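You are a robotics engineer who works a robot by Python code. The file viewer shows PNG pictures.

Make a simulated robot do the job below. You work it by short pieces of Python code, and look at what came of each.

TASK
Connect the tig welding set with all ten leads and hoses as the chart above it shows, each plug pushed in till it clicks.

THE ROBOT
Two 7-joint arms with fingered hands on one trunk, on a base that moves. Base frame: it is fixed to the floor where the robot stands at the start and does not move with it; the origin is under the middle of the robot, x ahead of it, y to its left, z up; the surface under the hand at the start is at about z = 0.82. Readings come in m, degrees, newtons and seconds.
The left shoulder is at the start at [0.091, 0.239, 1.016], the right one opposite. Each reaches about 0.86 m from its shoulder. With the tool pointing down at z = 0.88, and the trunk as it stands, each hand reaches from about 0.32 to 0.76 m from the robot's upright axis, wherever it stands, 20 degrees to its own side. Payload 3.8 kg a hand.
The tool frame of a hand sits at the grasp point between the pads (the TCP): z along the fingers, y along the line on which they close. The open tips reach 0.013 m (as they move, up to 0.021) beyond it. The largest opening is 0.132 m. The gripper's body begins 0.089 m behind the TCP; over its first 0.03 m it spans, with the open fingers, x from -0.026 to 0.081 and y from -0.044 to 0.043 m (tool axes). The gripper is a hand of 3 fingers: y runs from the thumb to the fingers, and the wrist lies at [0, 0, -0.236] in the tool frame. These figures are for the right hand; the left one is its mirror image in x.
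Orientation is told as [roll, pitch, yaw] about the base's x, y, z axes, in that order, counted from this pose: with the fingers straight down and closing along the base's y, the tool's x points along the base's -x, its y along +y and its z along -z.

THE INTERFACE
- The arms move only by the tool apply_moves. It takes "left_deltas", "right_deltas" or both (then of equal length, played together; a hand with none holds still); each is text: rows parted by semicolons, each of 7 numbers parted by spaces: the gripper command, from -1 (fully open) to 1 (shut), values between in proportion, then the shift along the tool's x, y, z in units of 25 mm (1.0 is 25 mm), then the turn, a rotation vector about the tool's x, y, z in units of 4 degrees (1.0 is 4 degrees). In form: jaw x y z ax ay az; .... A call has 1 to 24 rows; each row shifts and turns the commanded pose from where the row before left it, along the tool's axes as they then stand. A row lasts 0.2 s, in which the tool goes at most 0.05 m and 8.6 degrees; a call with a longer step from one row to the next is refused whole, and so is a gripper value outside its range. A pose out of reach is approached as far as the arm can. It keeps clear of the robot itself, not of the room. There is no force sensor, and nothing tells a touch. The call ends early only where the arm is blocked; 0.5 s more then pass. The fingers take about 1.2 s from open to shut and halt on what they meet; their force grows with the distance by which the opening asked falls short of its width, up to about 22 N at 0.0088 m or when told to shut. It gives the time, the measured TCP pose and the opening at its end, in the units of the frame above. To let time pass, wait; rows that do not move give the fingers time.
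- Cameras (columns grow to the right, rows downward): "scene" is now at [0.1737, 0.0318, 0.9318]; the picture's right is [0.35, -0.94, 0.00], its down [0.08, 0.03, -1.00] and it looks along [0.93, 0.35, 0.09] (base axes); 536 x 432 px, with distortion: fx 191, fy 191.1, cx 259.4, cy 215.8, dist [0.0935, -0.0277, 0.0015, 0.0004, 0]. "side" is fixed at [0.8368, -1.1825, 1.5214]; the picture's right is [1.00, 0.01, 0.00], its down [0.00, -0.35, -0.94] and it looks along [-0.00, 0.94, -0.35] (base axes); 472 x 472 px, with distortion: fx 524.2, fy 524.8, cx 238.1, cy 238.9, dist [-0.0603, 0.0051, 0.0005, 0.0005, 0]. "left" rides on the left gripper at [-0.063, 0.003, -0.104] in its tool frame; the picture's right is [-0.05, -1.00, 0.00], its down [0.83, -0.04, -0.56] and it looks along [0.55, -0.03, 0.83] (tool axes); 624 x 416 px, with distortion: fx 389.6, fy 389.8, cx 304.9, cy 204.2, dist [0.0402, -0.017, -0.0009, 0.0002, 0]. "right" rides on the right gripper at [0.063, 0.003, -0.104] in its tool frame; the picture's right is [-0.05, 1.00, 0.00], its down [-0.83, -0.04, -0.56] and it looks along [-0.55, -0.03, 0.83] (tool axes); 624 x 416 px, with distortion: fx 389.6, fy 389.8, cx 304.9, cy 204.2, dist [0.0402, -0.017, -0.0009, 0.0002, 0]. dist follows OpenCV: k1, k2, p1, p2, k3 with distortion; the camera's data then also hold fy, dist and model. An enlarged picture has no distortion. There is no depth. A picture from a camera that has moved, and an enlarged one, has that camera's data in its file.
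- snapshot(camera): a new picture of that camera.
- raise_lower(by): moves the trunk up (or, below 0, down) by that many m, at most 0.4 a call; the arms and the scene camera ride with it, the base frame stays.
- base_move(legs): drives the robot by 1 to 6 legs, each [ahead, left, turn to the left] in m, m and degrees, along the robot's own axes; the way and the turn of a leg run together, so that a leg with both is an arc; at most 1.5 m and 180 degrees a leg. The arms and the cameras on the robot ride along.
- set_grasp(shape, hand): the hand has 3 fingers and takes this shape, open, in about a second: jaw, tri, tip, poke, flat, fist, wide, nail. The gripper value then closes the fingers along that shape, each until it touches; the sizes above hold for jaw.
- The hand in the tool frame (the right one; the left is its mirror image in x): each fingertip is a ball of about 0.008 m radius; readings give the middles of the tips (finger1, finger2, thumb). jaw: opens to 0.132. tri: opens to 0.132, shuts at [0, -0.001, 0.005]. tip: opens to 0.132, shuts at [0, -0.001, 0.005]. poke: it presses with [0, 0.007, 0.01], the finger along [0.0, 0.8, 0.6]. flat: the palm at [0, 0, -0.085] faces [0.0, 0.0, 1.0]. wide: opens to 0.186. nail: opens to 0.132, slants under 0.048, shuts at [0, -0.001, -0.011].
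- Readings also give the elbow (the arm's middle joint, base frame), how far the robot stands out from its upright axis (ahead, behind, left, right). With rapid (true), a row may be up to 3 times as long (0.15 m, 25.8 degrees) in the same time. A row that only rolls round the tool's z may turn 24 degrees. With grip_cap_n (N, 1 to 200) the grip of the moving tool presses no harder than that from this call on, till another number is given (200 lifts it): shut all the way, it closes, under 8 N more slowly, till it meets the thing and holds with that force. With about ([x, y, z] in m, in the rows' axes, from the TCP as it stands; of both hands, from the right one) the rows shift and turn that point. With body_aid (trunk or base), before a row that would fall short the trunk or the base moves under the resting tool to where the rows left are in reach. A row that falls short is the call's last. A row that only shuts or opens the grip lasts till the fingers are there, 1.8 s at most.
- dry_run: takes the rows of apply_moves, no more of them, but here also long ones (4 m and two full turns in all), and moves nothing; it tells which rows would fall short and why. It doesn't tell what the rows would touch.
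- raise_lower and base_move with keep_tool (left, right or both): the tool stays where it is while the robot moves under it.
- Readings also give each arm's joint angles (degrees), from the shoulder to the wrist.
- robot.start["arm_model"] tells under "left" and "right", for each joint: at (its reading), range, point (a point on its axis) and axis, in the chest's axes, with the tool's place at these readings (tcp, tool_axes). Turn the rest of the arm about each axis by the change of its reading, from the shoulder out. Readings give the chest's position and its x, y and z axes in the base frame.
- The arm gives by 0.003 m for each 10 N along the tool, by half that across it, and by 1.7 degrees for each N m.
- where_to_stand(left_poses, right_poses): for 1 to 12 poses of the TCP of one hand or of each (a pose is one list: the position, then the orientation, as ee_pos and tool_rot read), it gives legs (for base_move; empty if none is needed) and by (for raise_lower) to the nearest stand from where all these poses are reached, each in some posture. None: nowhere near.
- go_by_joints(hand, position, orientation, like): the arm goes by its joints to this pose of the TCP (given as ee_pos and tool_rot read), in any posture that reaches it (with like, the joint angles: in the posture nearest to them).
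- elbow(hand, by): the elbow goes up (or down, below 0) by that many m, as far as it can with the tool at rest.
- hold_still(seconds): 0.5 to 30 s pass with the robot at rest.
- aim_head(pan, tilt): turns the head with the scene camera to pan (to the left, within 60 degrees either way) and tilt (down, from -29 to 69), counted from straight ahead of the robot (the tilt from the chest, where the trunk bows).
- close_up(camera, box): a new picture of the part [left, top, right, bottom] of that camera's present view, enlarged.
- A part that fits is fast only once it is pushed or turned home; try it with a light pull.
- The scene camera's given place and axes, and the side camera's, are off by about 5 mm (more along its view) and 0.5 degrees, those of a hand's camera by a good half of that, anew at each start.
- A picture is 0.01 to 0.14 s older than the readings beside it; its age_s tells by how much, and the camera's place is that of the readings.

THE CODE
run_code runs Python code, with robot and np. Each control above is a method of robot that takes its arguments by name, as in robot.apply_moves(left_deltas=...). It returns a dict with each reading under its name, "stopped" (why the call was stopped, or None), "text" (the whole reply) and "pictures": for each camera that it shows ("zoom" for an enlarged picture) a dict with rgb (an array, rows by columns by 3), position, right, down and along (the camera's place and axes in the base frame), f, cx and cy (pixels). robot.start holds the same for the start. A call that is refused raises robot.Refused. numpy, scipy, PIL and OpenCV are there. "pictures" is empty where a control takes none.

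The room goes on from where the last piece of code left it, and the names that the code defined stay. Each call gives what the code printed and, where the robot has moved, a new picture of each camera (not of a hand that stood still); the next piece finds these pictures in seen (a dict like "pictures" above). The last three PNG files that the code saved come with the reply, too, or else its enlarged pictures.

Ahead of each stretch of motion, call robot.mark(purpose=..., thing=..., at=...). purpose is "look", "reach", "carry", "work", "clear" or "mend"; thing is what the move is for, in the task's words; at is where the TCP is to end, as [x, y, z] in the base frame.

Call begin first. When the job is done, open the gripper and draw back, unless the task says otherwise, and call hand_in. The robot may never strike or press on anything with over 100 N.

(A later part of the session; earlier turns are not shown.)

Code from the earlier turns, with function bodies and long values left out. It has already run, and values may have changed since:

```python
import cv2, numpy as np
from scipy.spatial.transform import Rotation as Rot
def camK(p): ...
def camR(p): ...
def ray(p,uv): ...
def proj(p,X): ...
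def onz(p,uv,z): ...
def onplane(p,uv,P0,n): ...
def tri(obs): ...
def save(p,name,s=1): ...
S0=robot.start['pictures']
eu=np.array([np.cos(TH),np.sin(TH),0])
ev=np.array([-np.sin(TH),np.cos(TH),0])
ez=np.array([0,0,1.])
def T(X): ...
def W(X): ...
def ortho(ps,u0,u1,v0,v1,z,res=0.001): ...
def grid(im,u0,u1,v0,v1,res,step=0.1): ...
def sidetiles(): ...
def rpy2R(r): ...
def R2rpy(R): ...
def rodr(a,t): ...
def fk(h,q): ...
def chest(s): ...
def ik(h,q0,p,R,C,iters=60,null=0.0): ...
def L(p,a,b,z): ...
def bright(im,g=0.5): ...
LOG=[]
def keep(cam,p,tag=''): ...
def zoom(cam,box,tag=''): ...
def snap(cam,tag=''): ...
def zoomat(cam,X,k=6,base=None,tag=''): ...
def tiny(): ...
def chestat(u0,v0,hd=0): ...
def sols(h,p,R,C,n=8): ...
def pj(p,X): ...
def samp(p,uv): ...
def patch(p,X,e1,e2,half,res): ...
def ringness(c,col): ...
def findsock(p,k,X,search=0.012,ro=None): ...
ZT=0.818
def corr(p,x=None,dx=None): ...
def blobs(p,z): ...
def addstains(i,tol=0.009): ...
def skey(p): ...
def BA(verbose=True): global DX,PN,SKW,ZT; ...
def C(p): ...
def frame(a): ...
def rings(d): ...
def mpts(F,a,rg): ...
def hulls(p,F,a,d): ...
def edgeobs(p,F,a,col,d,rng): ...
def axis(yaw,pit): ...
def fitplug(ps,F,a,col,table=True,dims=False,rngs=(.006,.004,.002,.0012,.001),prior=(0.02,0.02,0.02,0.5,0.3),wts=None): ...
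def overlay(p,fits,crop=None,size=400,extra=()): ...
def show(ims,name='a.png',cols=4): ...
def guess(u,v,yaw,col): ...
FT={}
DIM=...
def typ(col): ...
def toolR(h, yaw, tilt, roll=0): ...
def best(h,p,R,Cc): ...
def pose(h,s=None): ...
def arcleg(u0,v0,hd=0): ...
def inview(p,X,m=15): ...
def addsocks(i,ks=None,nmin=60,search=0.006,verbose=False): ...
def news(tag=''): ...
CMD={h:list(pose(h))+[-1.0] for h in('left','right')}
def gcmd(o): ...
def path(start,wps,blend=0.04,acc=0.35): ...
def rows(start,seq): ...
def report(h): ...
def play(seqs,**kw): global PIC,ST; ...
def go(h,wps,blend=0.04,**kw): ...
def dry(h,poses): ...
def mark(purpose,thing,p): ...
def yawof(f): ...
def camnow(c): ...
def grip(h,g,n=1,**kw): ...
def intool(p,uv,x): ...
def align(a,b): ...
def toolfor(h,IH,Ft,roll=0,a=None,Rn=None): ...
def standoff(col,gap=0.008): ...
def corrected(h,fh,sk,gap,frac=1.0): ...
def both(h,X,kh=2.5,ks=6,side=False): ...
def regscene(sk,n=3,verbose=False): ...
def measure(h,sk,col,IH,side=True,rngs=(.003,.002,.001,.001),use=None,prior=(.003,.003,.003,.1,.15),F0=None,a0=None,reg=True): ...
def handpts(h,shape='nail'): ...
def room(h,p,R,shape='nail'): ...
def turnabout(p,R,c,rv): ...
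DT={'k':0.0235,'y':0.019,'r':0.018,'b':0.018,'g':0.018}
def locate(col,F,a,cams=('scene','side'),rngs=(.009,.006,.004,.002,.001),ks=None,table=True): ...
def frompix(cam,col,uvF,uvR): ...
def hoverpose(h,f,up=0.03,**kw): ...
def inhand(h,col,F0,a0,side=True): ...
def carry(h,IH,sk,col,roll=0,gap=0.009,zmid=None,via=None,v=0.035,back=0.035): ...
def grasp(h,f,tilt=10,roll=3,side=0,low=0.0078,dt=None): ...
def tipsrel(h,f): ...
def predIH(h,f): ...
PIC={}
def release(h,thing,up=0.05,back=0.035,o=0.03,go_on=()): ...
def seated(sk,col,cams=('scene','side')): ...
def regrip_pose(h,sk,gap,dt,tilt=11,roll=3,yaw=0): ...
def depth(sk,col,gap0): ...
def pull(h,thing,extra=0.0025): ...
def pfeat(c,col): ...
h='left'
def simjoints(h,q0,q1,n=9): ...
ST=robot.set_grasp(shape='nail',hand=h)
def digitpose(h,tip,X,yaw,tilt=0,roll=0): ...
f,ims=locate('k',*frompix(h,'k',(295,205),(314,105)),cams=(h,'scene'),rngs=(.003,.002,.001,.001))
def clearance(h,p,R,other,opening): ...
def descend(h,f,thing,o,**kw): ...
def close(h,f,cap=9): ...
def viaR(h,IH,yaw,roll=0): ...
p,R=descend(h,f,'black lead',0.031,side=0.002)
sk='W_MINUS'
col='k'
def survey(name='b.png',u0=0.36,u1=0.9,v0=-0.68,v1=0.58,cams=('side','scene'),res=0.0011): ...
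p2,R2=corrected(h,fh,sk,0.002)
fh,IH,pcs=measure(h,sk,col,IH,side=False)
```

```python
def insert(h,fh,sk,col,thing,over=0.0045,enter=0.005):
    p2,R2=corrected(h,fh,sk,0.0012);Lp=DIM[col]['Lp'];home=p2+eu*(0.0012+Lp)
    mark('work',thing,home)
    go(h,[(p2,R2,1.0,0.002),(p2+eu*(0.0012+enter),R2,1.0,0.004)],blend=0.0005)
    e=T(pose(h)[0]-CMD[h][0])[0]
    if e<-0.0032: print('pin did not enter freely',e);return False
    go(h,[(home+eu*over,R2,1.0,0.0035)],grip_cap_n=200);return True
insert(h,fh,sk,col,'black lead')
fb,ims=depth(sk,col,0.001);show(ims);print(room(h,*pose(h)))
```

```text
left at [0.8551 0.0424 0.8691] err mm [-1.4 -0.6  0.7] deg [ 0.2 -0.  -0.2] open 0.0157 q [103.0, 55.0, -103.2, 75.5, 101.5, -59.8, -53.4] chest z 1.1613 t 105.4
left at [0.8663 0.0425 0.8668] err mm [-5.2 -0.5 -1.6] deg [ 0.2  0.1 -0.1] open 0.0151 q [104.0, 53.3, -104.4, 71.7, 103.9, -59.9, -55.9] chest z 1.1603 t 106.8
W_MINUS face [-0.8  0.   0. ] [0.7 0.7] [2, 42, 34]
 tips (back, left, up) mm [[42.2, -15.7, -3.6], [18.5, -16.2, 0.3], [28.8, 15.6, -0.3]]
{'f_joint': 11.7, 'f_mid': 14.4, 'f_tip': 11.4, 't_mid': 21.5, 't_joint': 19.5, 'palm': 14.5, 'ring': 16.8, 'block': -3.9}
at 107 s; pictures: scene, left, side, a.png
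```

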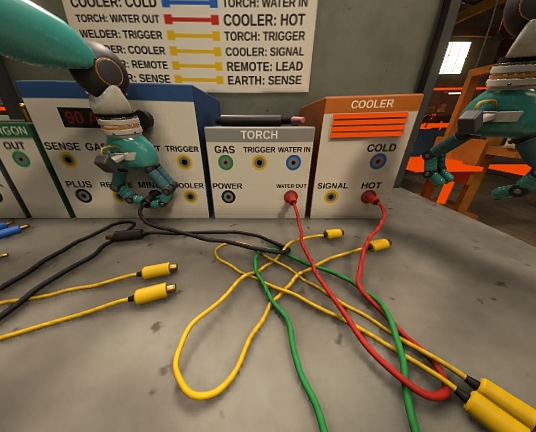

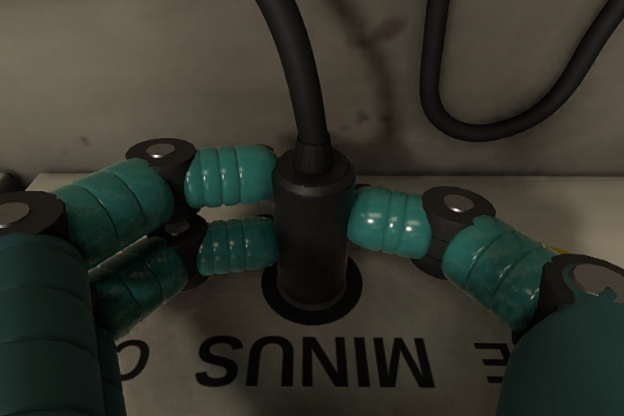

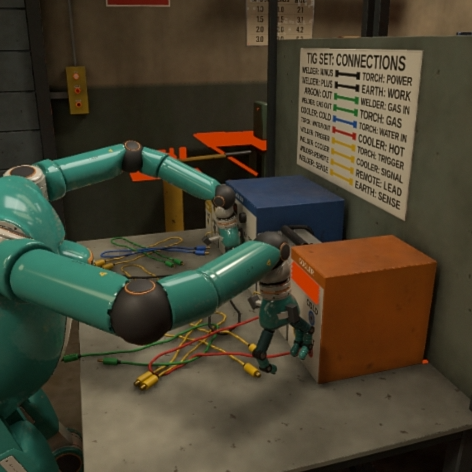

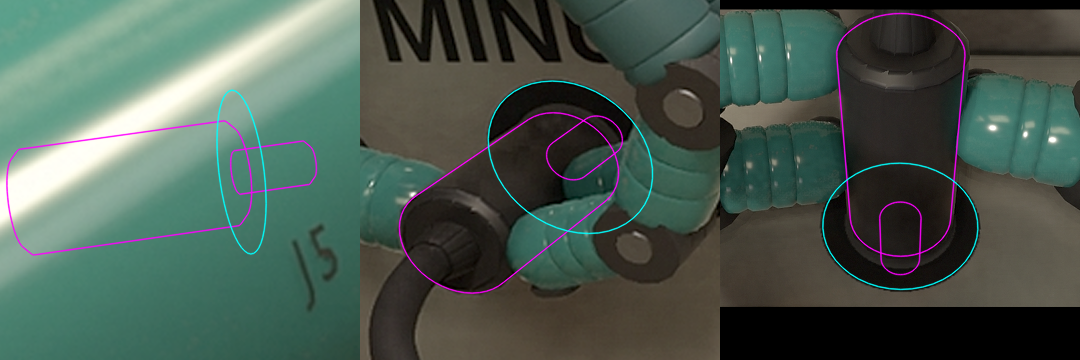

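```python
pull(h,'black lead')
fb,ims=depth(sk,col,0.001)
release(h,'black lead',o=0.034,up=0.06,back=0.075)
f1,ims1,_=seated(sk,col,('scene',h));
q=zoomat('scene',W([0.80,0.03,0.84]),3.5,camnow('scene'))
show(ims1+[bright(q['rgb'],0.6)],cols=3)
```

```text
left at [0.8655 0.0439 0.8687] err mm [2.7 0.9 0.3] deg [ 0.  -0.3 -0.1] open 0.0146 q [104.3, 54.1, -104.4, 73.3, 103.1, -59.5, -54.8] chest z 1.1592 t 107.6
W_MINUS face [-0.5  0.   0. ] [ 0.7 -0.4] [3, 37, 32]
 tips (back, left, up) mm [[43.3, -14.3, -2.5], [19.7, -14.8, 1.9], [30.0, 17.0, 1.1]]
left at [0.7801 0.0428 0.9273] err mm [-1.2 -0.7 -0.5] deg [ 0.  -0.2 -0. ] open 0.0329 q [112.0, 68.0, -105.1, 99.5, 98.4, -62.5, -41.0] chest z 1.1601 t 109.6
W_MINUS face [-0.8 -0.4  0.3] [1.9 1.1] [44, 52]
at 110 s; pictures: scene, left, side, a.png
```

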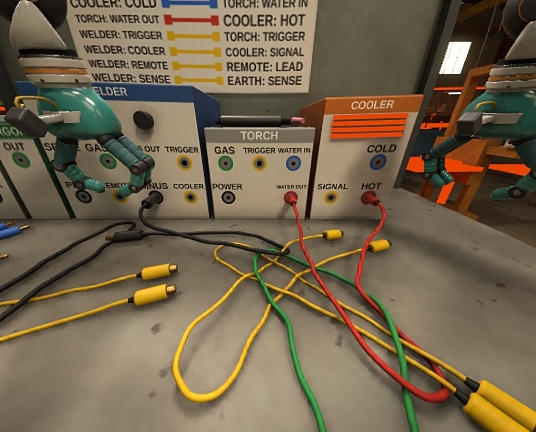

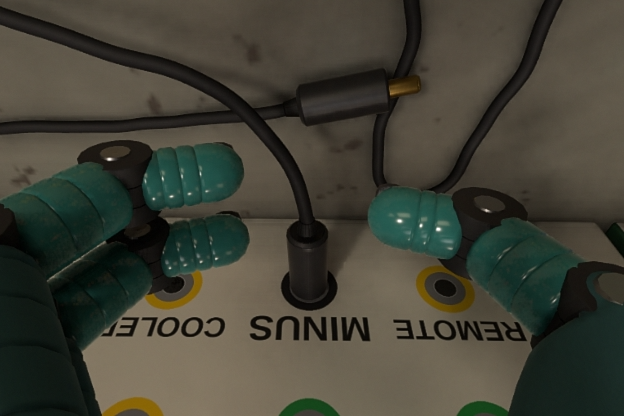

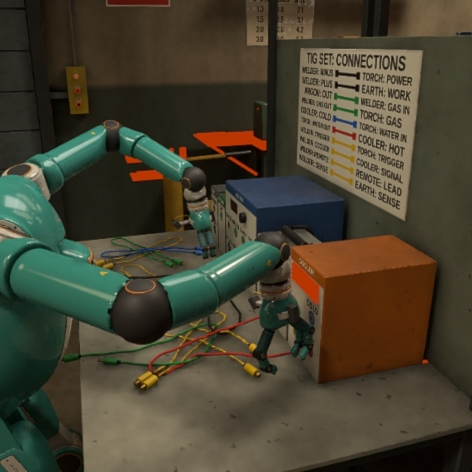

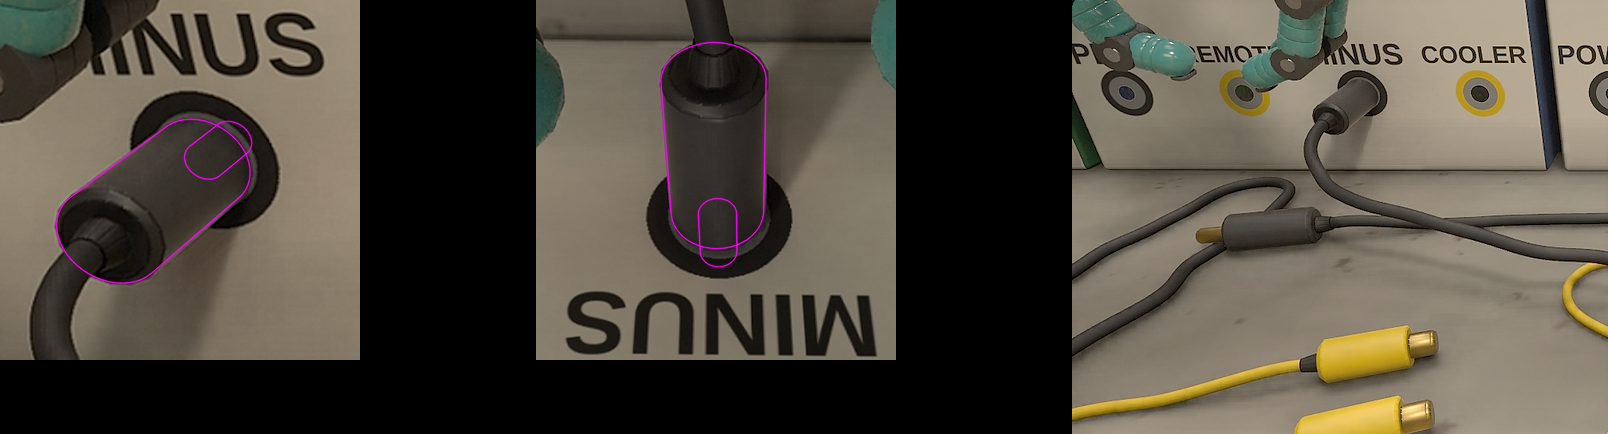

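```python
pl=camnow(h);print(ST[h+'_fingertips'],intool(pl,(118,152),-.0215),intool(pl,(489,203),-.0095),intool(pl,(607,285),-.011))
f,ims=locate('k',*frompix(h,'k',(388,92),(299,106)),cams=(h,'scene'),rngs=(.003,.002,.001,.001),table=False);FT['K2b']=f;show(ims)
def handcaps(h,o):
    yb=o/2+0.008;caps=[]
    for x in(-.012,.012):
        P=[[x,yb,-.011],[x,yb+.020,-.0175],[x,yb*0.7+.036,-.049],[x,.030,-.088]]
        caps+=[(P[0],P[1],.0085,'f_dist'),(P[1],P[2],.0098,'f_mid'),(P[2],P[3],.011,'f_prox')]
    P=[[0,-yb-.001,-.0125],[0,-yb-.023,-.0155],[0,-yb*0.7-.043,-.043],[0,-.032,-.088]]
    caps+=[(P[0],P[1],.0085,'t_dist'),(P[1],P[2],.0098,'t_mid'),(P[2],P[3],.011,'t_prox')]
    caps+=[([0,-.02,-.11],[0,.02,-.11],.028,'palm'),([0,0,-.14],[0,0,-.24],.036,'wrist'),([.03,0,-.108],[.068,0,-.108],.015,'camera')]
    m=np.array([1,1,1] if h=='right' else [-1,1,1])
    return [(np.array(a)*m,np.array(b)*m,r,n) for a,b,r,n in caps]
def segd(a,b,c,d):
    t=np.linspace(0,1,12)[:,None];X=a+(b-a)*t;e=d-c;s=np.clip((X-c)@e/max(e@e,1e-12),0,1)[:,None];return np.linalg.norm(X-c-s*e,axis=1).min()
DONE={'C_HOT':'r','T_WOUT':'r','W_MINUS':'k'}
KNOB=W([0.895,0.027,1.041])
def obstacles(extra=(),skip=()):
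    ob=[(KNOB,KNOB-eu*0.008,0.017,'knob')]
    for k,c in DONE.items():
        if k in skip: continue
        d=DIM[c];ob+=[(SKW[k],SKW[k]-eu*(d['L']-d['r']*0.6),d['r'],k),(SKW[k],SKW[k]-eu*(d['L']+0.03)-ez*0.004,0.004,k+'_cable')]
    for n,f in extra:
        r=f['d']['r'];ob+=[(f['F']-f['a']*r*0.5,f['F']-f['a']*(f['d']['L']-r*0.5),r,n),(f['F'],f['F']+f['a']*(f['d']['Lp']-0.003),f['d']['rp'],n+'_pin')]
    return ob
def clear(h,p,R,o,extra=(),skip=(),lim=0.012):
    out={}
    for a,b,r,n in handcaps(h,o):
        A,Bq=p+R@a,p+R@b
        for c,d,r2,m in obstacles(extra,skip):
            x=segd(A,Bq,c,d)-r-r2
            if x<lim: out[m]=min(out.get(m,(9e9,))[0:2] if m in out else (9e9,n),(round(float(x*1000),1),n))
        for X in(A,Bq):
            u,v,z=T(X);top=1.085 if -0.075<v<0.25 else 1.07 if -0.512<v<-0.325 else 1.02
            if -0.512-r<v<0.54+r and z-r<top:
                x=0.8953-u-r
                if v<-0.512: x=np.hypot(max(0.8953-u,0),v+0.512)-r
                if x<lim: out['panel']=min(out.get('panel',(9e9,n)),(round(float(x*1000),1),n))
    return out
def yawed(f,dy,dt):
    g=dict(f);g['a']=Rot.from_euler('z',dy,degrees=True).apply(f['a']);g['F']=f['F']-f['a']*dt+g['a']*dt;return g
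for dy,o in((0,.031),(10,.034),(15,.036),(20,.038),(25,.04)):
    print(dy,clear(h,*grasp(h,yawed(f,dy,0.024),dt=0.024),o))
```

```text
[[-0.0118, 0.0259, -0.0106], [0.0117, 0.0244, -0.0104], [0.0002, -0.0262, -0.0121]] [-21.5  46.1 -20.7] [ -9.5 -45.4 -16.5] [-11.  -55.8 -46.7]
k face [0.7918 0.0812 0.8325] yaw 102.6 pitch 0.0 [93, 99]
0 {'W_MINUS': (-10.5, 'f_prox'), 'W_MINUS_cable': (-11.0, 'f_prox')}
10 {'W_MINUS': (-6.1, 'f_prox'), 'W_MINUS_cable': (-3.0, 'f_prox')}
15 {'W_MINUS': (-2.7, 'f_prox'), 'W_MINUS_cable': (0.9, 'f_prox')}
20 {'W_MINUS': (0.9, 'f_prox'), 'W_MINUS_cable': (4.7, 'f_prox')}
25 {'W_MINUS': (4.6, 'f_prox'), 'W_MINUS_cable': (8.4, 'f_prox')}
at 110 s; pictures: a.png
```

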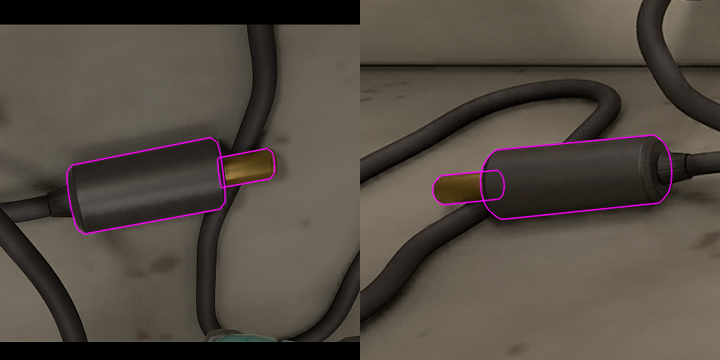

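```python
def checkpath(h,wps,blend=0.04,extra=(),skip=(),lim=0.008):
    worst={}
    for p,R,g in path(CMD[h],wps,blend):
        for k,v in clear(h,p,R,max(0.012,min(0.06,(1-g)*0.066)),extra,skip,lim).items(): worst[k]=min(worst.get(k,(9e9,'')),v)
    print('path clearance',worst);return worst
fy=yawed(f,25,0.026);p,R=grasp(h,fy,dt=0.026);g=gcmd(0.04)
wps=[(p+ez*0.07-eu*0.012,R,g),(p+ez*0.028,R,g,0.02)]
checkpath(h,wps+[(p,R,g,0.008)],0.02)
mark('reach','black lead',p)
go(h,wps+[(p,R,g,0.008)],blend=0.02);tipsrel(h,f);PIC.clear()
```

```text
path clearance {'W_MINUS': (2.7, 'f_prox'), 'W_MINUS_cable': (6.7, 'f_prox')}
left at [0.7981 0.0586 0.821 ] err mm [1.3 0.6 0.6] deg [0.  0.1 0.1] open 0.0389 q [106.0, 48.9, -115.4, 75.8, 106.7, -65.2, 79.8] chest z 1.1601 t 114.8
 tips (back, left, up) mm [[24.2, -31.8, -1.1], [3.5, -21.0, 2.4], [38.5, 23.7, -0.4]]
at 115 s; pictures: scene, left, side
```

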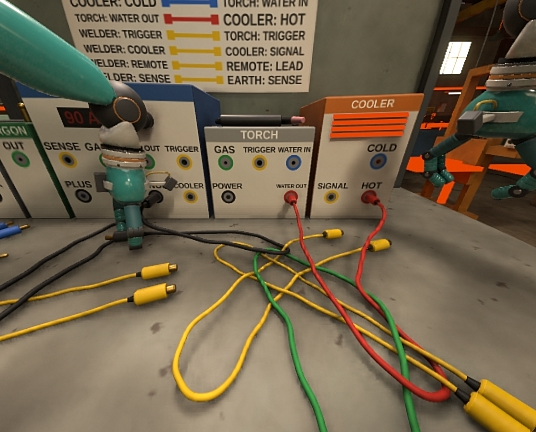

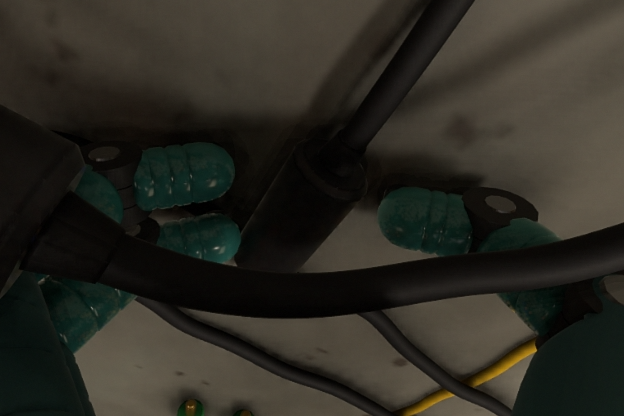

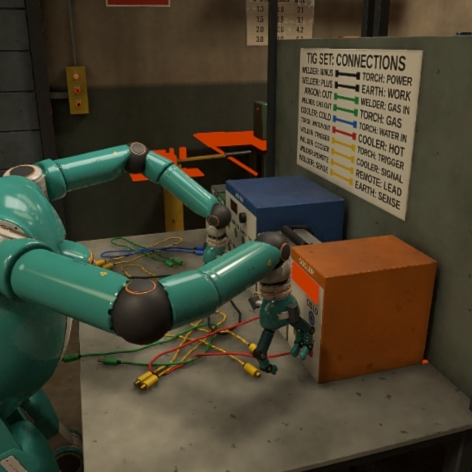

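```python
IH=close(h,fy,12)
sk='T_POWER';mark('carry','black lead',SKW[sk]-eu*0.028)
p,R=CMD[h][:2];Rm=Rot.from_euler('z',-12,degrees=True).as_matrix()@R
go(h,[(p+ez*0.012-eu*0.01,R,1.0,0.008),(p+ez*0.04-eu*0.055+ev*0.005,Rm,1.0,0.02)],blend=0.01);PIC.clear()
pp,RR=pose(h);fh,IH=inhand(h,'k',pp+RR@IH[0],RR@IH[1],side=False)
```

```text
left at [0.7978 0.0585 0.8207] err mm [0.9 0.5 0.3] deg [-0.1 -0.1 -0.2] open 0.0207 q [106.0, 49.0, -115.4, 76.0, 106.7, -65.1, 79.8] chest z 1.16 t 116.8
 tips (back, left, up) mm [[37.9, -15.4, -3.0], [14.6, -23.0, 2.8], [26.4, 17.3, 0.7]]
left at [0.7416 0.0635 0.86  ] err mm [-0.3  0.5 -0.4] deg [-0.   0.   0.2] open 0.0197 q [113.7, 59.1, -117.9, 97.2, 100.8, -64.0, 79.9] chest z 1.159 t 118.6
in tool [ 0.027  -0.0006 -0.0092] [0.9923 0.0737 0.1   ] [111.8   4.5] [21, 36]
 tips (back, left, up) mm [[38.8, -16.8, -0.5], [13.9, -22.9, 2.1], [28.2, 15.9, -0.7]]
at 119 s; pictures: scene, left, side, a.png
```

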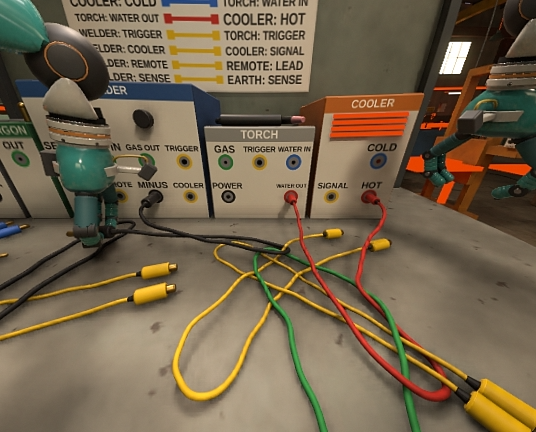

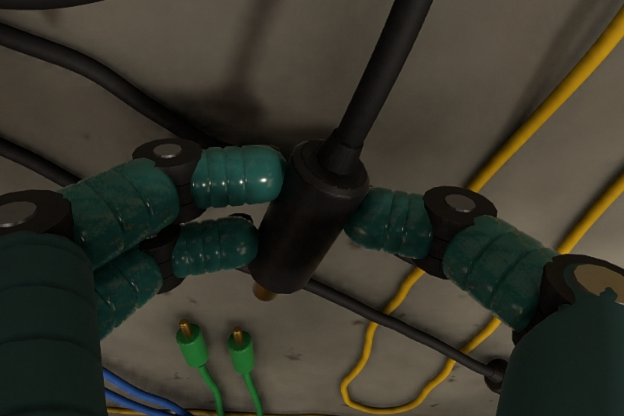

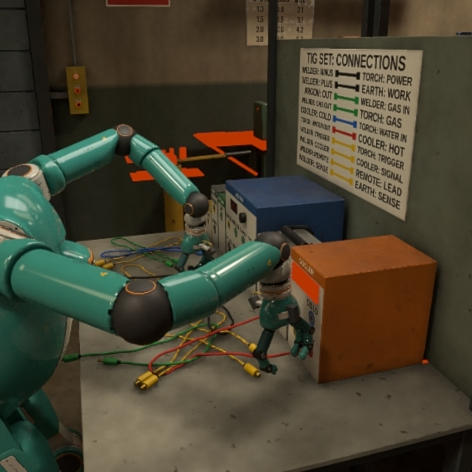

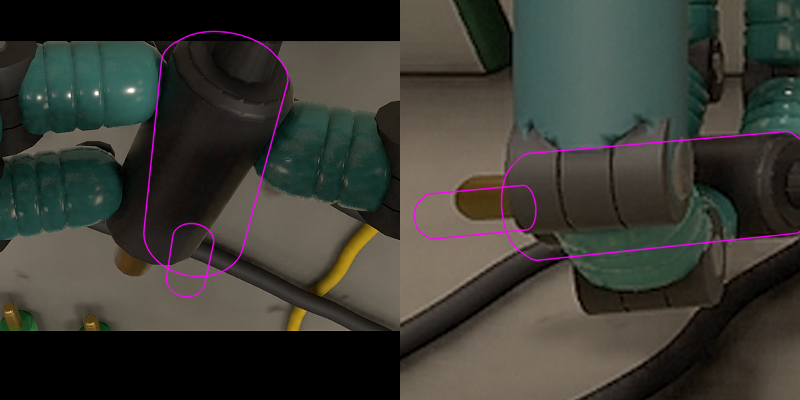

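```python
pp,RR=pose(h);a0=RR@np.array([0.94,0.32,0.15]);a0/=np.linalg.norm(a0)
ps=[C(q) for q in both(h,pp+RR@[0,0,-0.01],kh=1.8,ks=4)]
fh=fitplug(ps,pp+RR@[0.021,0.008,-0.008],a0,'k',table=False,rngs=(.005,.003,.002,.001,.001),prior=(.004,.004,.004,.15,.15))
IH=(RR.T@(fh['F']-pp),RR.T@fh['a']);print(IH,np.degrees(fh['x'][3:5]),fh['n']);tipsrel(h,fh)
show([overlay(q,[fh],size=440,crop=0.045) for q in ps])
print(room(h,*toolfor(h,IH,SKW[sk])))
```

```text
(array([ 0.0249,  0.0083, -0.007 ]), array([0.9332, 0.3197, 0.1643])) [97.2169  0.9686] [57, 61]
 tips (back, left, up) mm [[34.4, -17.0, -0.8], [9.0, -16.7, 3.3], [32.4, 17.3, -0.3]]
{'f_joint': -7.5, 'f_mid': -7.7, 'f_tip': 3.9, 't_mid': 43.8, 't_joint': 33.4, 'palm': 5.7, 'ring': 16.3, 'block': -6.3}
at 119 s; pictures: a.png
```

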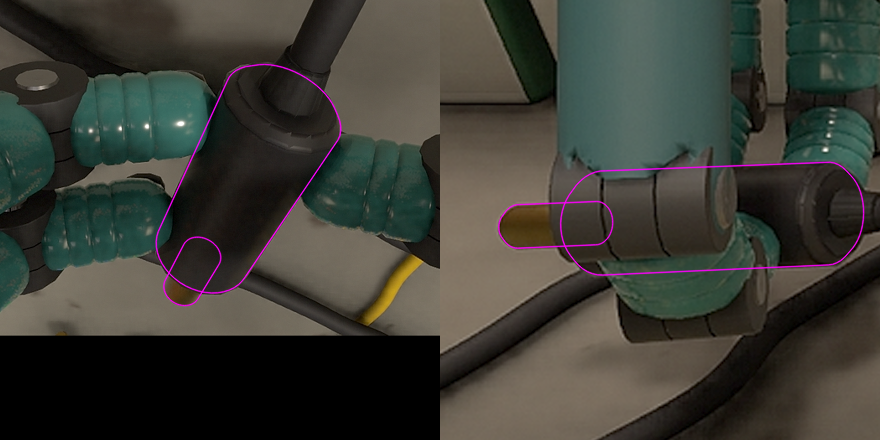

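```python
def carryw(h,IH,sk,col,via,roll=0,gap=0.009,v=0.03,back=0.03):
    p1,R1=toolfor(h,IH,SKW[sk]-eu*standoff(col,gap),roll)
    return [(W(a),viaR(h,IH,y,r),1.0,v) for a,y,r in via]+[(p1-eu*back,R1,1.0,v),(p1,R1,1.0,0.012)]
wps=carryw(h,IH,sk,'k',[([0.69,0.02,0.885],60,0),([0.72,-0.09,0.89],15,0)],gap=0.014)
checkpath(h,wps,0.08);go(h,wps,blend=0.08);PIC.clear();print(ST[h+'_fingertips'])
fh,IH,pcs=measure(h,sk,'k',IH,side=False,rngs=(.007,.005,.003,.002,.001,.001),prior=(.004,.004,.004,.2,.15));tipsrel(h,fh)
```

```text
path clearance {}
left at [ 0.8403 -0.1264  0.8679] err mm [-0.5 -1.3 -0.4] deg [0.1 0.2 0.1] open 0.0191 q [109.8, 34.0, -104.9, 72.5, 98.8, -63.6, -11.8] chest z 1.1604 t 122.7
[[-0.0128, 0.0133, -0.0119], [0.0116, 0.0213, -0.0118], [0.0004, -0.0186, -0.0121]]
 left shift [ 0.2 -0.1  0.3] n110 r[16.7  11.65]; scene shift [-0.  -0.1 -0.1] n86 r[16.46 11.59];
tip-socket [-14.4  -0.4  -2.1] face [-30.   -0.4  -1.9] yaw,pitch [ 0.  -0.7] [67, 49] sd [0.5 0.2 0.3] [0.3 0.4]
in tool [ 0.025   0.0075 -0.0056] [0.9311 0.3213 0.1724] was [ 0.0249  0.0083 -0.007 ] [0.9332 0.3197 0.1643]
 tips (back, left, up) mm [[34.5, -17.8, -0.8], [9.2, -17.7, 3.6], [32.5, 16.5, 2.0]]
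at 123 s; pictures: scene, left, side, a.png
```

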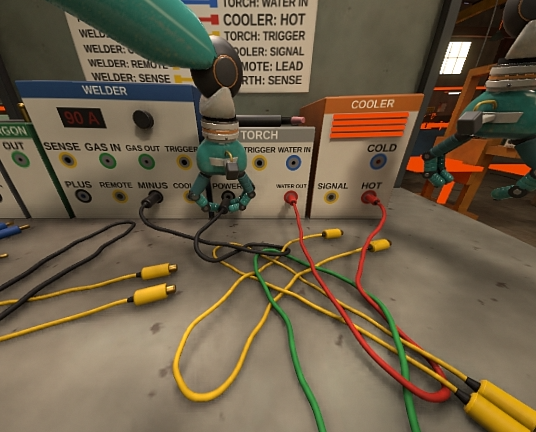

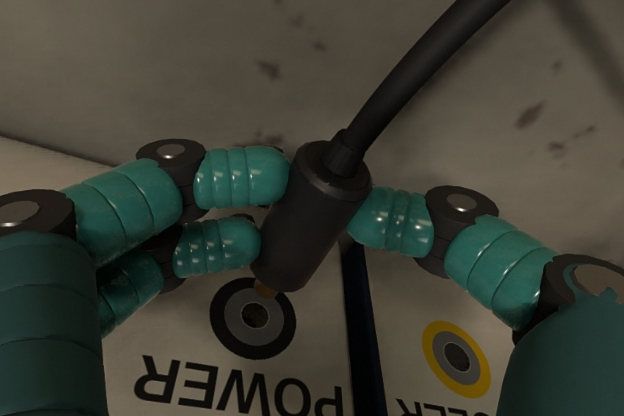

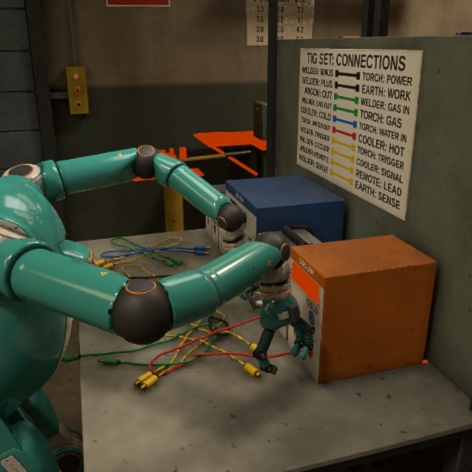

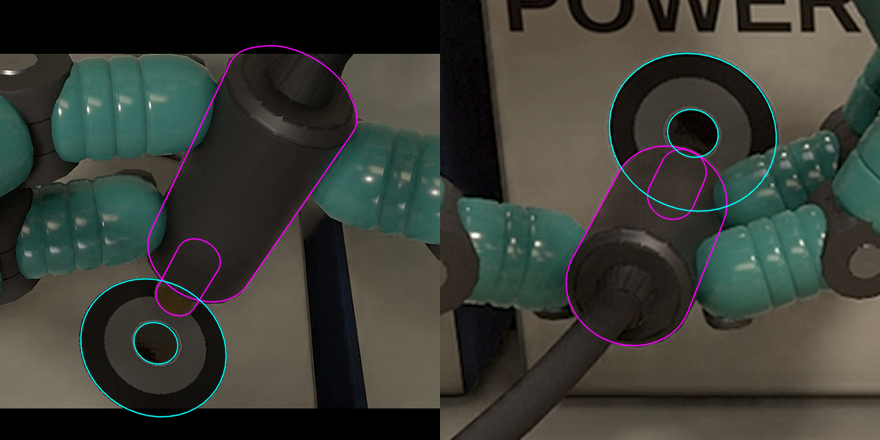

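```python
p2,R2=corrected(h,fh,sk,0.002)
mark('work','black lead',p2+eu*0.011)
go(h,[(p2,R2,1.0,0.006)]);PIC.clear()
fh,IH,pcs=measure(h,sk,'k',IH,side=False);tipsrel(h,fh);print(room(h,*pose(h)))
```

```text
left at [ 0.8535 -0.1253  0.8696] err mm [ 0.2 -0.7 -0.3] deg [ 0.1  0.  -0.1] open 0.0191 q [109.4, 33.1, -104.4, 69.4, 98.6, -63.7, -13.8] chest z 1.1604 t 123.7
 left shift [-0.1  0.2 -0.1] n88 r[16.69 11.62]; scene shift [-0.1 -0.1 -0.2] n69 r[16.41 11.53];
tip-socket [-1.9 -0.3  0.1] face [-17.5  -0.3   0.5] yaw,pitch [-0.3 -1.2] [60, 37] sd [0.5 0.2 0.4] [0.3 0.4]
in tool [ 0.0243  0.008  -0.006 ] [0.9261 0.3222 0.1965] was [ 0.025   0.0075 -0.0056] [0.9311 0.3213 0.1724]
 tips (back, left, up) mm [[33.8, -17.1, -1.8], [8.1, -17.9, 2.7], [31.9, 17.3, 1.0]]
{'f_joint': 9.7, 'f_mid': 9.9, 'f_tip': 21.0, 't_mid': 61.1, 't_joint': 50.3, 'palm': 23.8, 'ring': 35.0, 'block': 11.8}
at 124 s; pictures: scene, left, side, a.png
```

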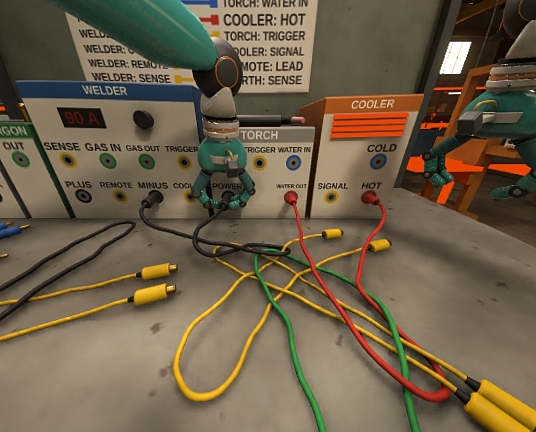

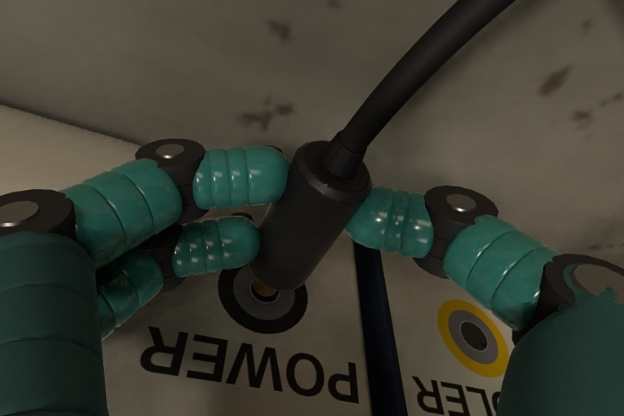

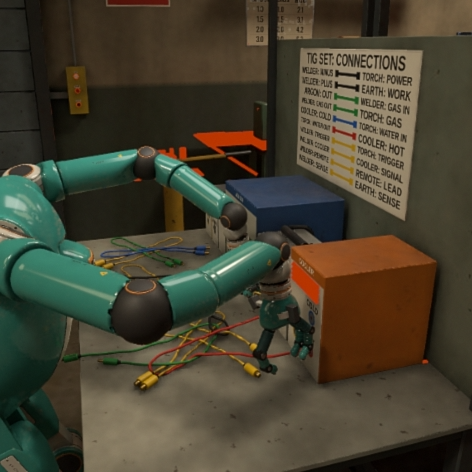

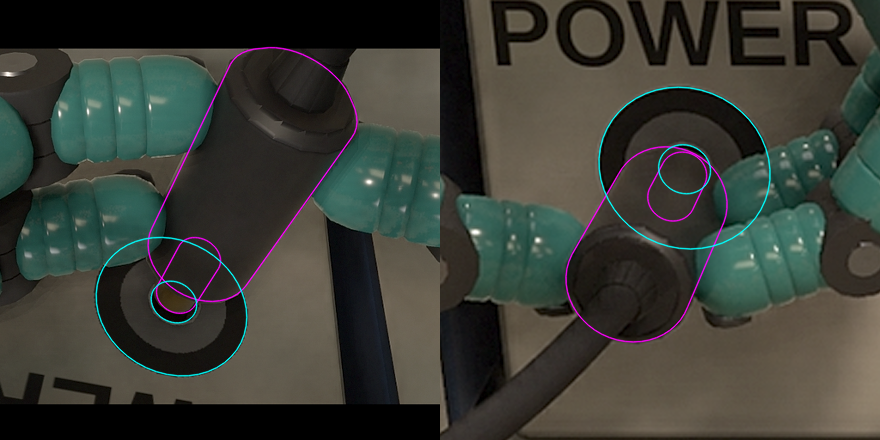

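```python
p2,R2=corrected(h,fh,sk,0.0015,frac=0.5);c=p2+(fh['F']-fh['a']*0.033-pose(h)[0])
pa=p2+eu*0.0062
pb,Rb=turnabout(p2,R2,c,-ez*9);pb=pb+eu*0.0135
go(h,[(pa,R2,1.0,0.003),(pb,Rb,1.0,0.002)],blend=0.001);print(ST[h+'_fingertips'],room(h,*pose(h)))
fb,ims=depth(sk,'k',0.006);show(ims[1:])
```

```text
left at [ 0.865  -0.1251  0.8707] err mm [-2.2  0.7  1.3] deg [0.2 0.2 0.4] open 0.0184 q [108.9, 32.9, -104.2, 66.9, 99.4, -62.2, -24.5] chest z 1.1595 t 125.6
[[-0.0128, 0.0133, -0.0119], [0.0123, 0.0188, -0.0119], [0.0004, -0.0186, -0.0121]] {'f_joint': 4.3, 'f_mid': 6.4, 'f_tip': 10.8, 't_mid': 40.3, 't_joint': 32.1, 'palm': 16.9, 'ring': 25.6, 'block': 1.9}
T_POWER face [-7.   0.1  0. ] [-3.7  0.3] [17, 32, 35]
 tips (back, left, up) mm [[34.3, -17.6, 0.5], [9.1, -17.1, 5.2], [29.4, 16.4, 3.3]]
at 126 s; pictures: scene, left, side, a.png
```

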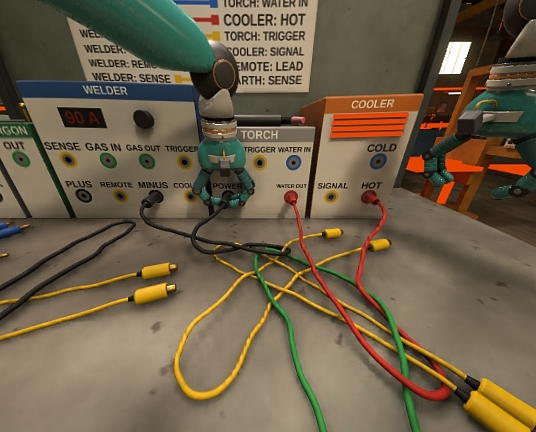

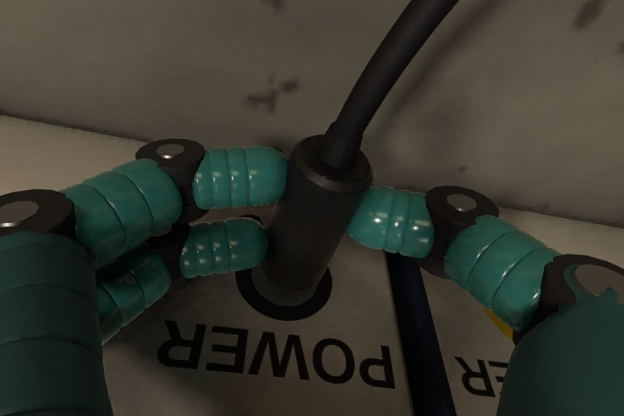

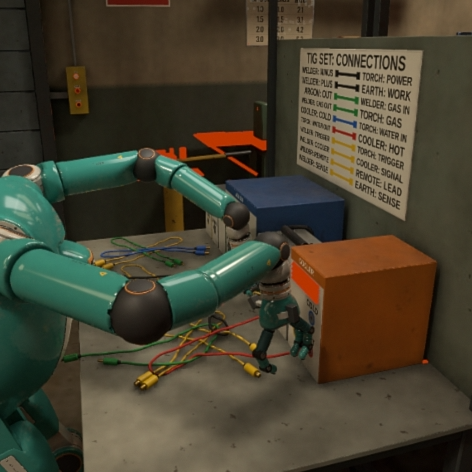

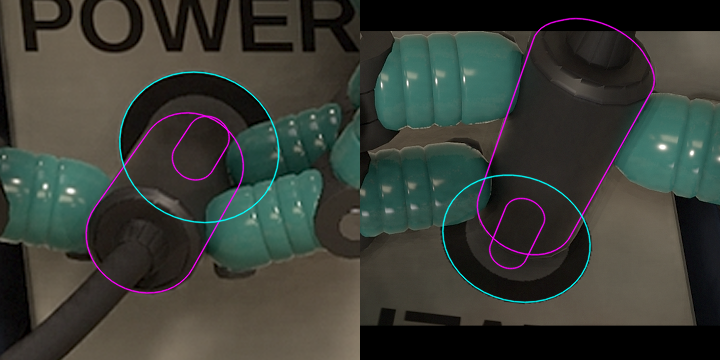

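```python
def regrip(h,sk,col,gap,thing,dt=None,bias=(0,0,0),roll=3,tilt=11,over=0.0045,yaw=0):
    p,R=regrip_pose(h,sk,gap,dt or DT[col],tilt=tilt,roll=roll,yaw=yaw);p=p+W(bias);g=gcmd(2*DIM[col]['r']+0.011)
    pc,Rc=CMD[h][:2];p0=pc+eu*T(pose(h)[0]-pc)[0]*0.7
    mark('work',thing,p+eu*gap)
    play({h:[(p0,Rc,g)]*2+path((p0,Rc,g),[(p,R,g,0.004)])})
    grip(h,1.0,grip_cap_n=200)
    go(h,[(p+eu*(gap+over),R,1.0,0.0035)])
regrip(h,sk,'k',0.007,'black lead',bias=(0,0.0006,-0.0005))
fb,ims=depth(sk,'k',0.001);show(ims[1:]);print(room(h,*pose(h)))
```

```text
left at [ 0.8616 -0.1257  0.8674] err mm [-0.8  0.1 -0.1] deg [-0.  -0.1  0.4] open 0.0324 q [107.0, 36.6, -101.6, 70.5, 99.0, -58.8, -34.5] chest z 1.1597 t 127.0
left at [ 0.863  -0.1263  0.8676] err mm [ 0.6 -0.6  0.1] deg [-0.  -0.1 -0.1] open 0.0165 q [106.9, 36.5, -101.5, 70.4, 99.0, -58.8, -34.9] chest z 1.1597 t 128.3
left at [ 0.866  -0.1265  0.8659] err mm [-7.8 -0.8 -1.6] deg [ 0.2  0.1 -0.1] open 0.0144 q [106.3, 35.6, -100.9, 68.0, 99.6, -59.6, -36.6] chest z 1.1594 t 129.6
T_POWER face [-5.   0.1  0. ] [-2.9  0.2] [11, 35, 28]
 tips (back, left, up) mm [[36.9, -14.7, -4.4], [12.8, -15.0, -0.2], [27.1, 16.5, -1.8]]
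{'f_joint': 11.3, 'f_mid': 15.3, 'f_tip': 11.8, 't_mid': 26.9, 't_joint': 22.5, 'palm': 20.6, 'ring': 24.3, 'block': 2.0}
at 130 s; pictures: scene, left, side, a.png
```

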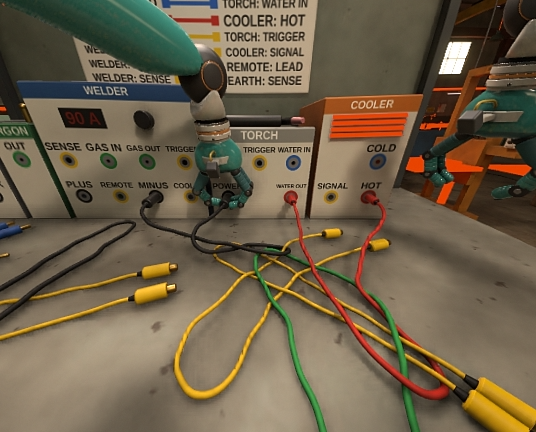

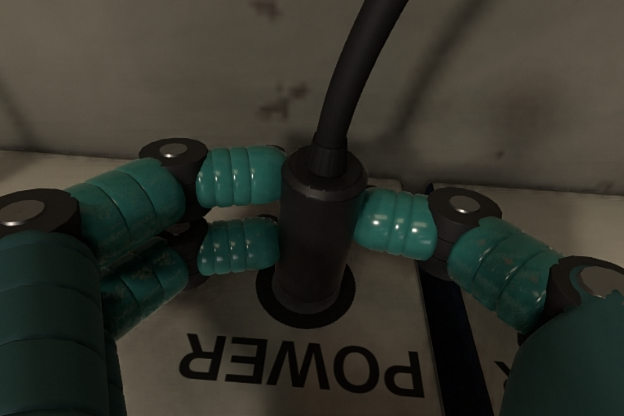

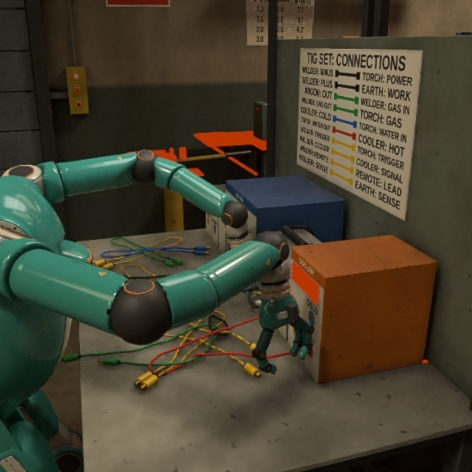

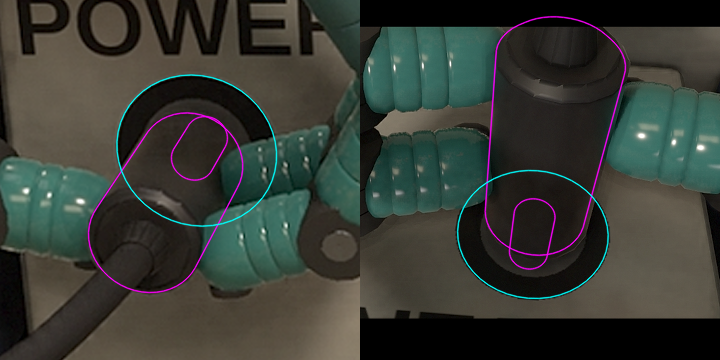

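```python
pc,Rc=CMD[h][:2];c=SKW[sk]+eu*0.004+(pc-pose(h)[0])
pa,Ra=turnabout(pc,Rc,c,ez*3.2);pa=pa+ez*0.0008
mark('work','black lead',pa-eu*0.003)
go(h,[(pc-eu*0.005,Rc,1.0,0.004),(pa-eu*0.005,Ra,1.0,0.001),(pa-eu*0.0005,Ra,1.0,0.002)],blend=0.0003)
fb,ims=depth(sk,'k',0.002);show(ims[1:]);print(room(h,*pose(h)))
```

```text
left at [ 0.8699 -0.1274  0.8678] err mm [-3.6  0.2 -0.5] deg [ 0.   0.3 -0. ] open 0.0142 q [106.6, 34.6, -100.9, 66.7, 99.5, -60.4, -33.4] chest z 1.1602 t 131.2
T_POWER face [-0.3  0.   0. ] [-0.2 -1. ] [12, 27, 42]
 tips (back, left, up) mm [[37.6, -14.5, -3.3], [13.6, -14.6, 1.4], [28.6, 19.0, -0.1]]
{'f_joint': 4.8, 'f_mid': 8.2, 'f_tip': 7.2, 't_mid': 27.0, 't_joint': 21.4, 'palm': 15.1, 'ring': 20.4, 'block': -2.4}
at 131 s; pictures: scene, left, side, a.png
```

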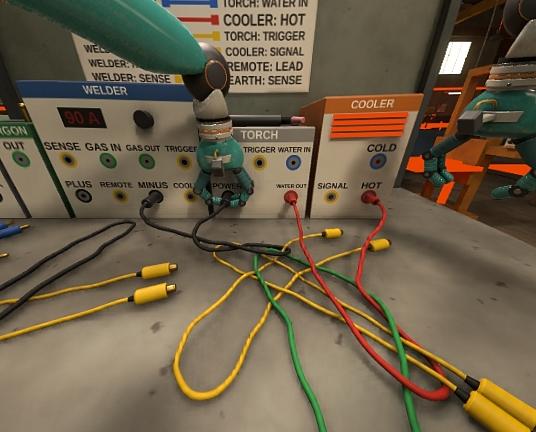

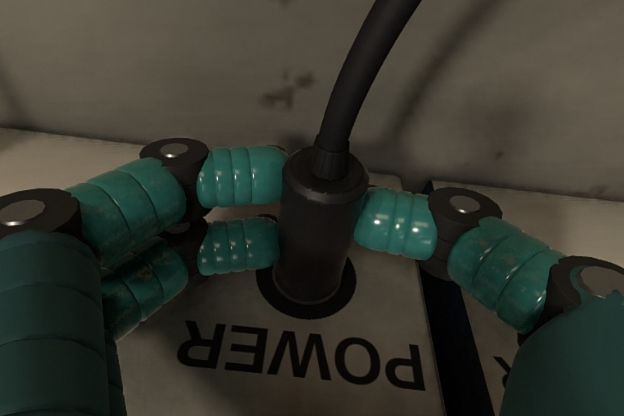

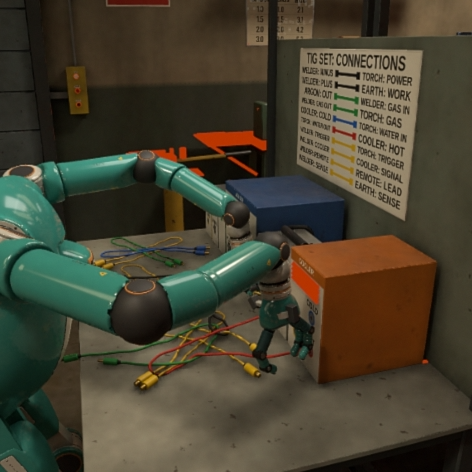

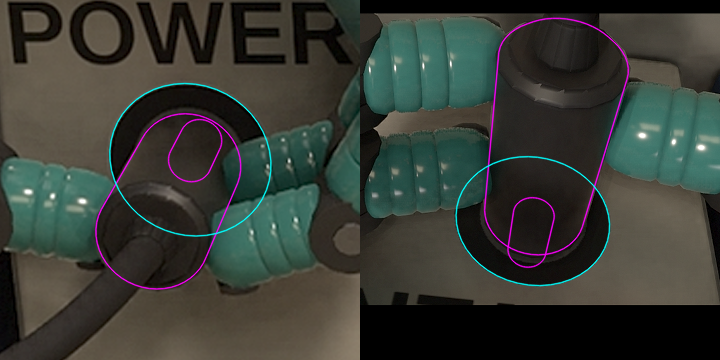

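```python
pull(h,'black lead')
fb,ims=depth(sk,'k',0.0);DONE[sk]='k'
Rb_=toolR(h,-15,10)
release(h,'black lead',o=0.034,up=0.06,back=0.05,go_on=[(W([0.76,0.10,0.96]),Rb_,gcmd(0.06),0.045),(W([0.77,0.30,0.95]),Rb_,gcmd(0.078),0.045)])
f1,ims1,_=seated(sk,'k',('scene',));f1,ims2,_=seated('W_MINUS','k',('scene',))
base=camnow('scene')
a=zoom('scene',[205,225,335,310]);b=zoom('scene',[300,215,420,300]);c=zoom('scene',[340,290,536,432]);d=zoom('side',[55,325,185,400])
show([bright(x['rgb'],0.7) for x in(a,b,c,d)],cols=2)
```

```text
left at [ 0.8691 -0.1277  0.8696] err mm [ 2.8 -0.1  1.3] deg [ 0.1 -0.  -0. ] open 0.014 q [106.7, 35.2, -100.9, 68.0, 98.9, -60.1, -32.5] chest z 1.1591 t 132.1
T_POWER face [-1.7  0.   0. ] [ 0.  -2.1] [9, 30, 30]
 tips (back, left, up) mm [[37.0, -14.7, -2.2], [13.1, -14.8, 3.0], [28.1, 17.4, 0.7]]
left at [0.7694 0.2991 0.9478] err mm [-0.6 -0.9 -2.2] deg [-0.1 -0.1 -0.2] open 0.0767 q [104.3, 91.0, -104.2, 81.0, 111.2, -64.4, -99.3] chest z 1.1598 t 135.8
T_POWER face [-0.5  0.   0.1] [-2.2 -0.6] [36]
W_MINUS face [ 0.8 -0.1  0. ] [1.1 1.8] [44]
at 136 s; pictures: scene, left, side, a.png
```

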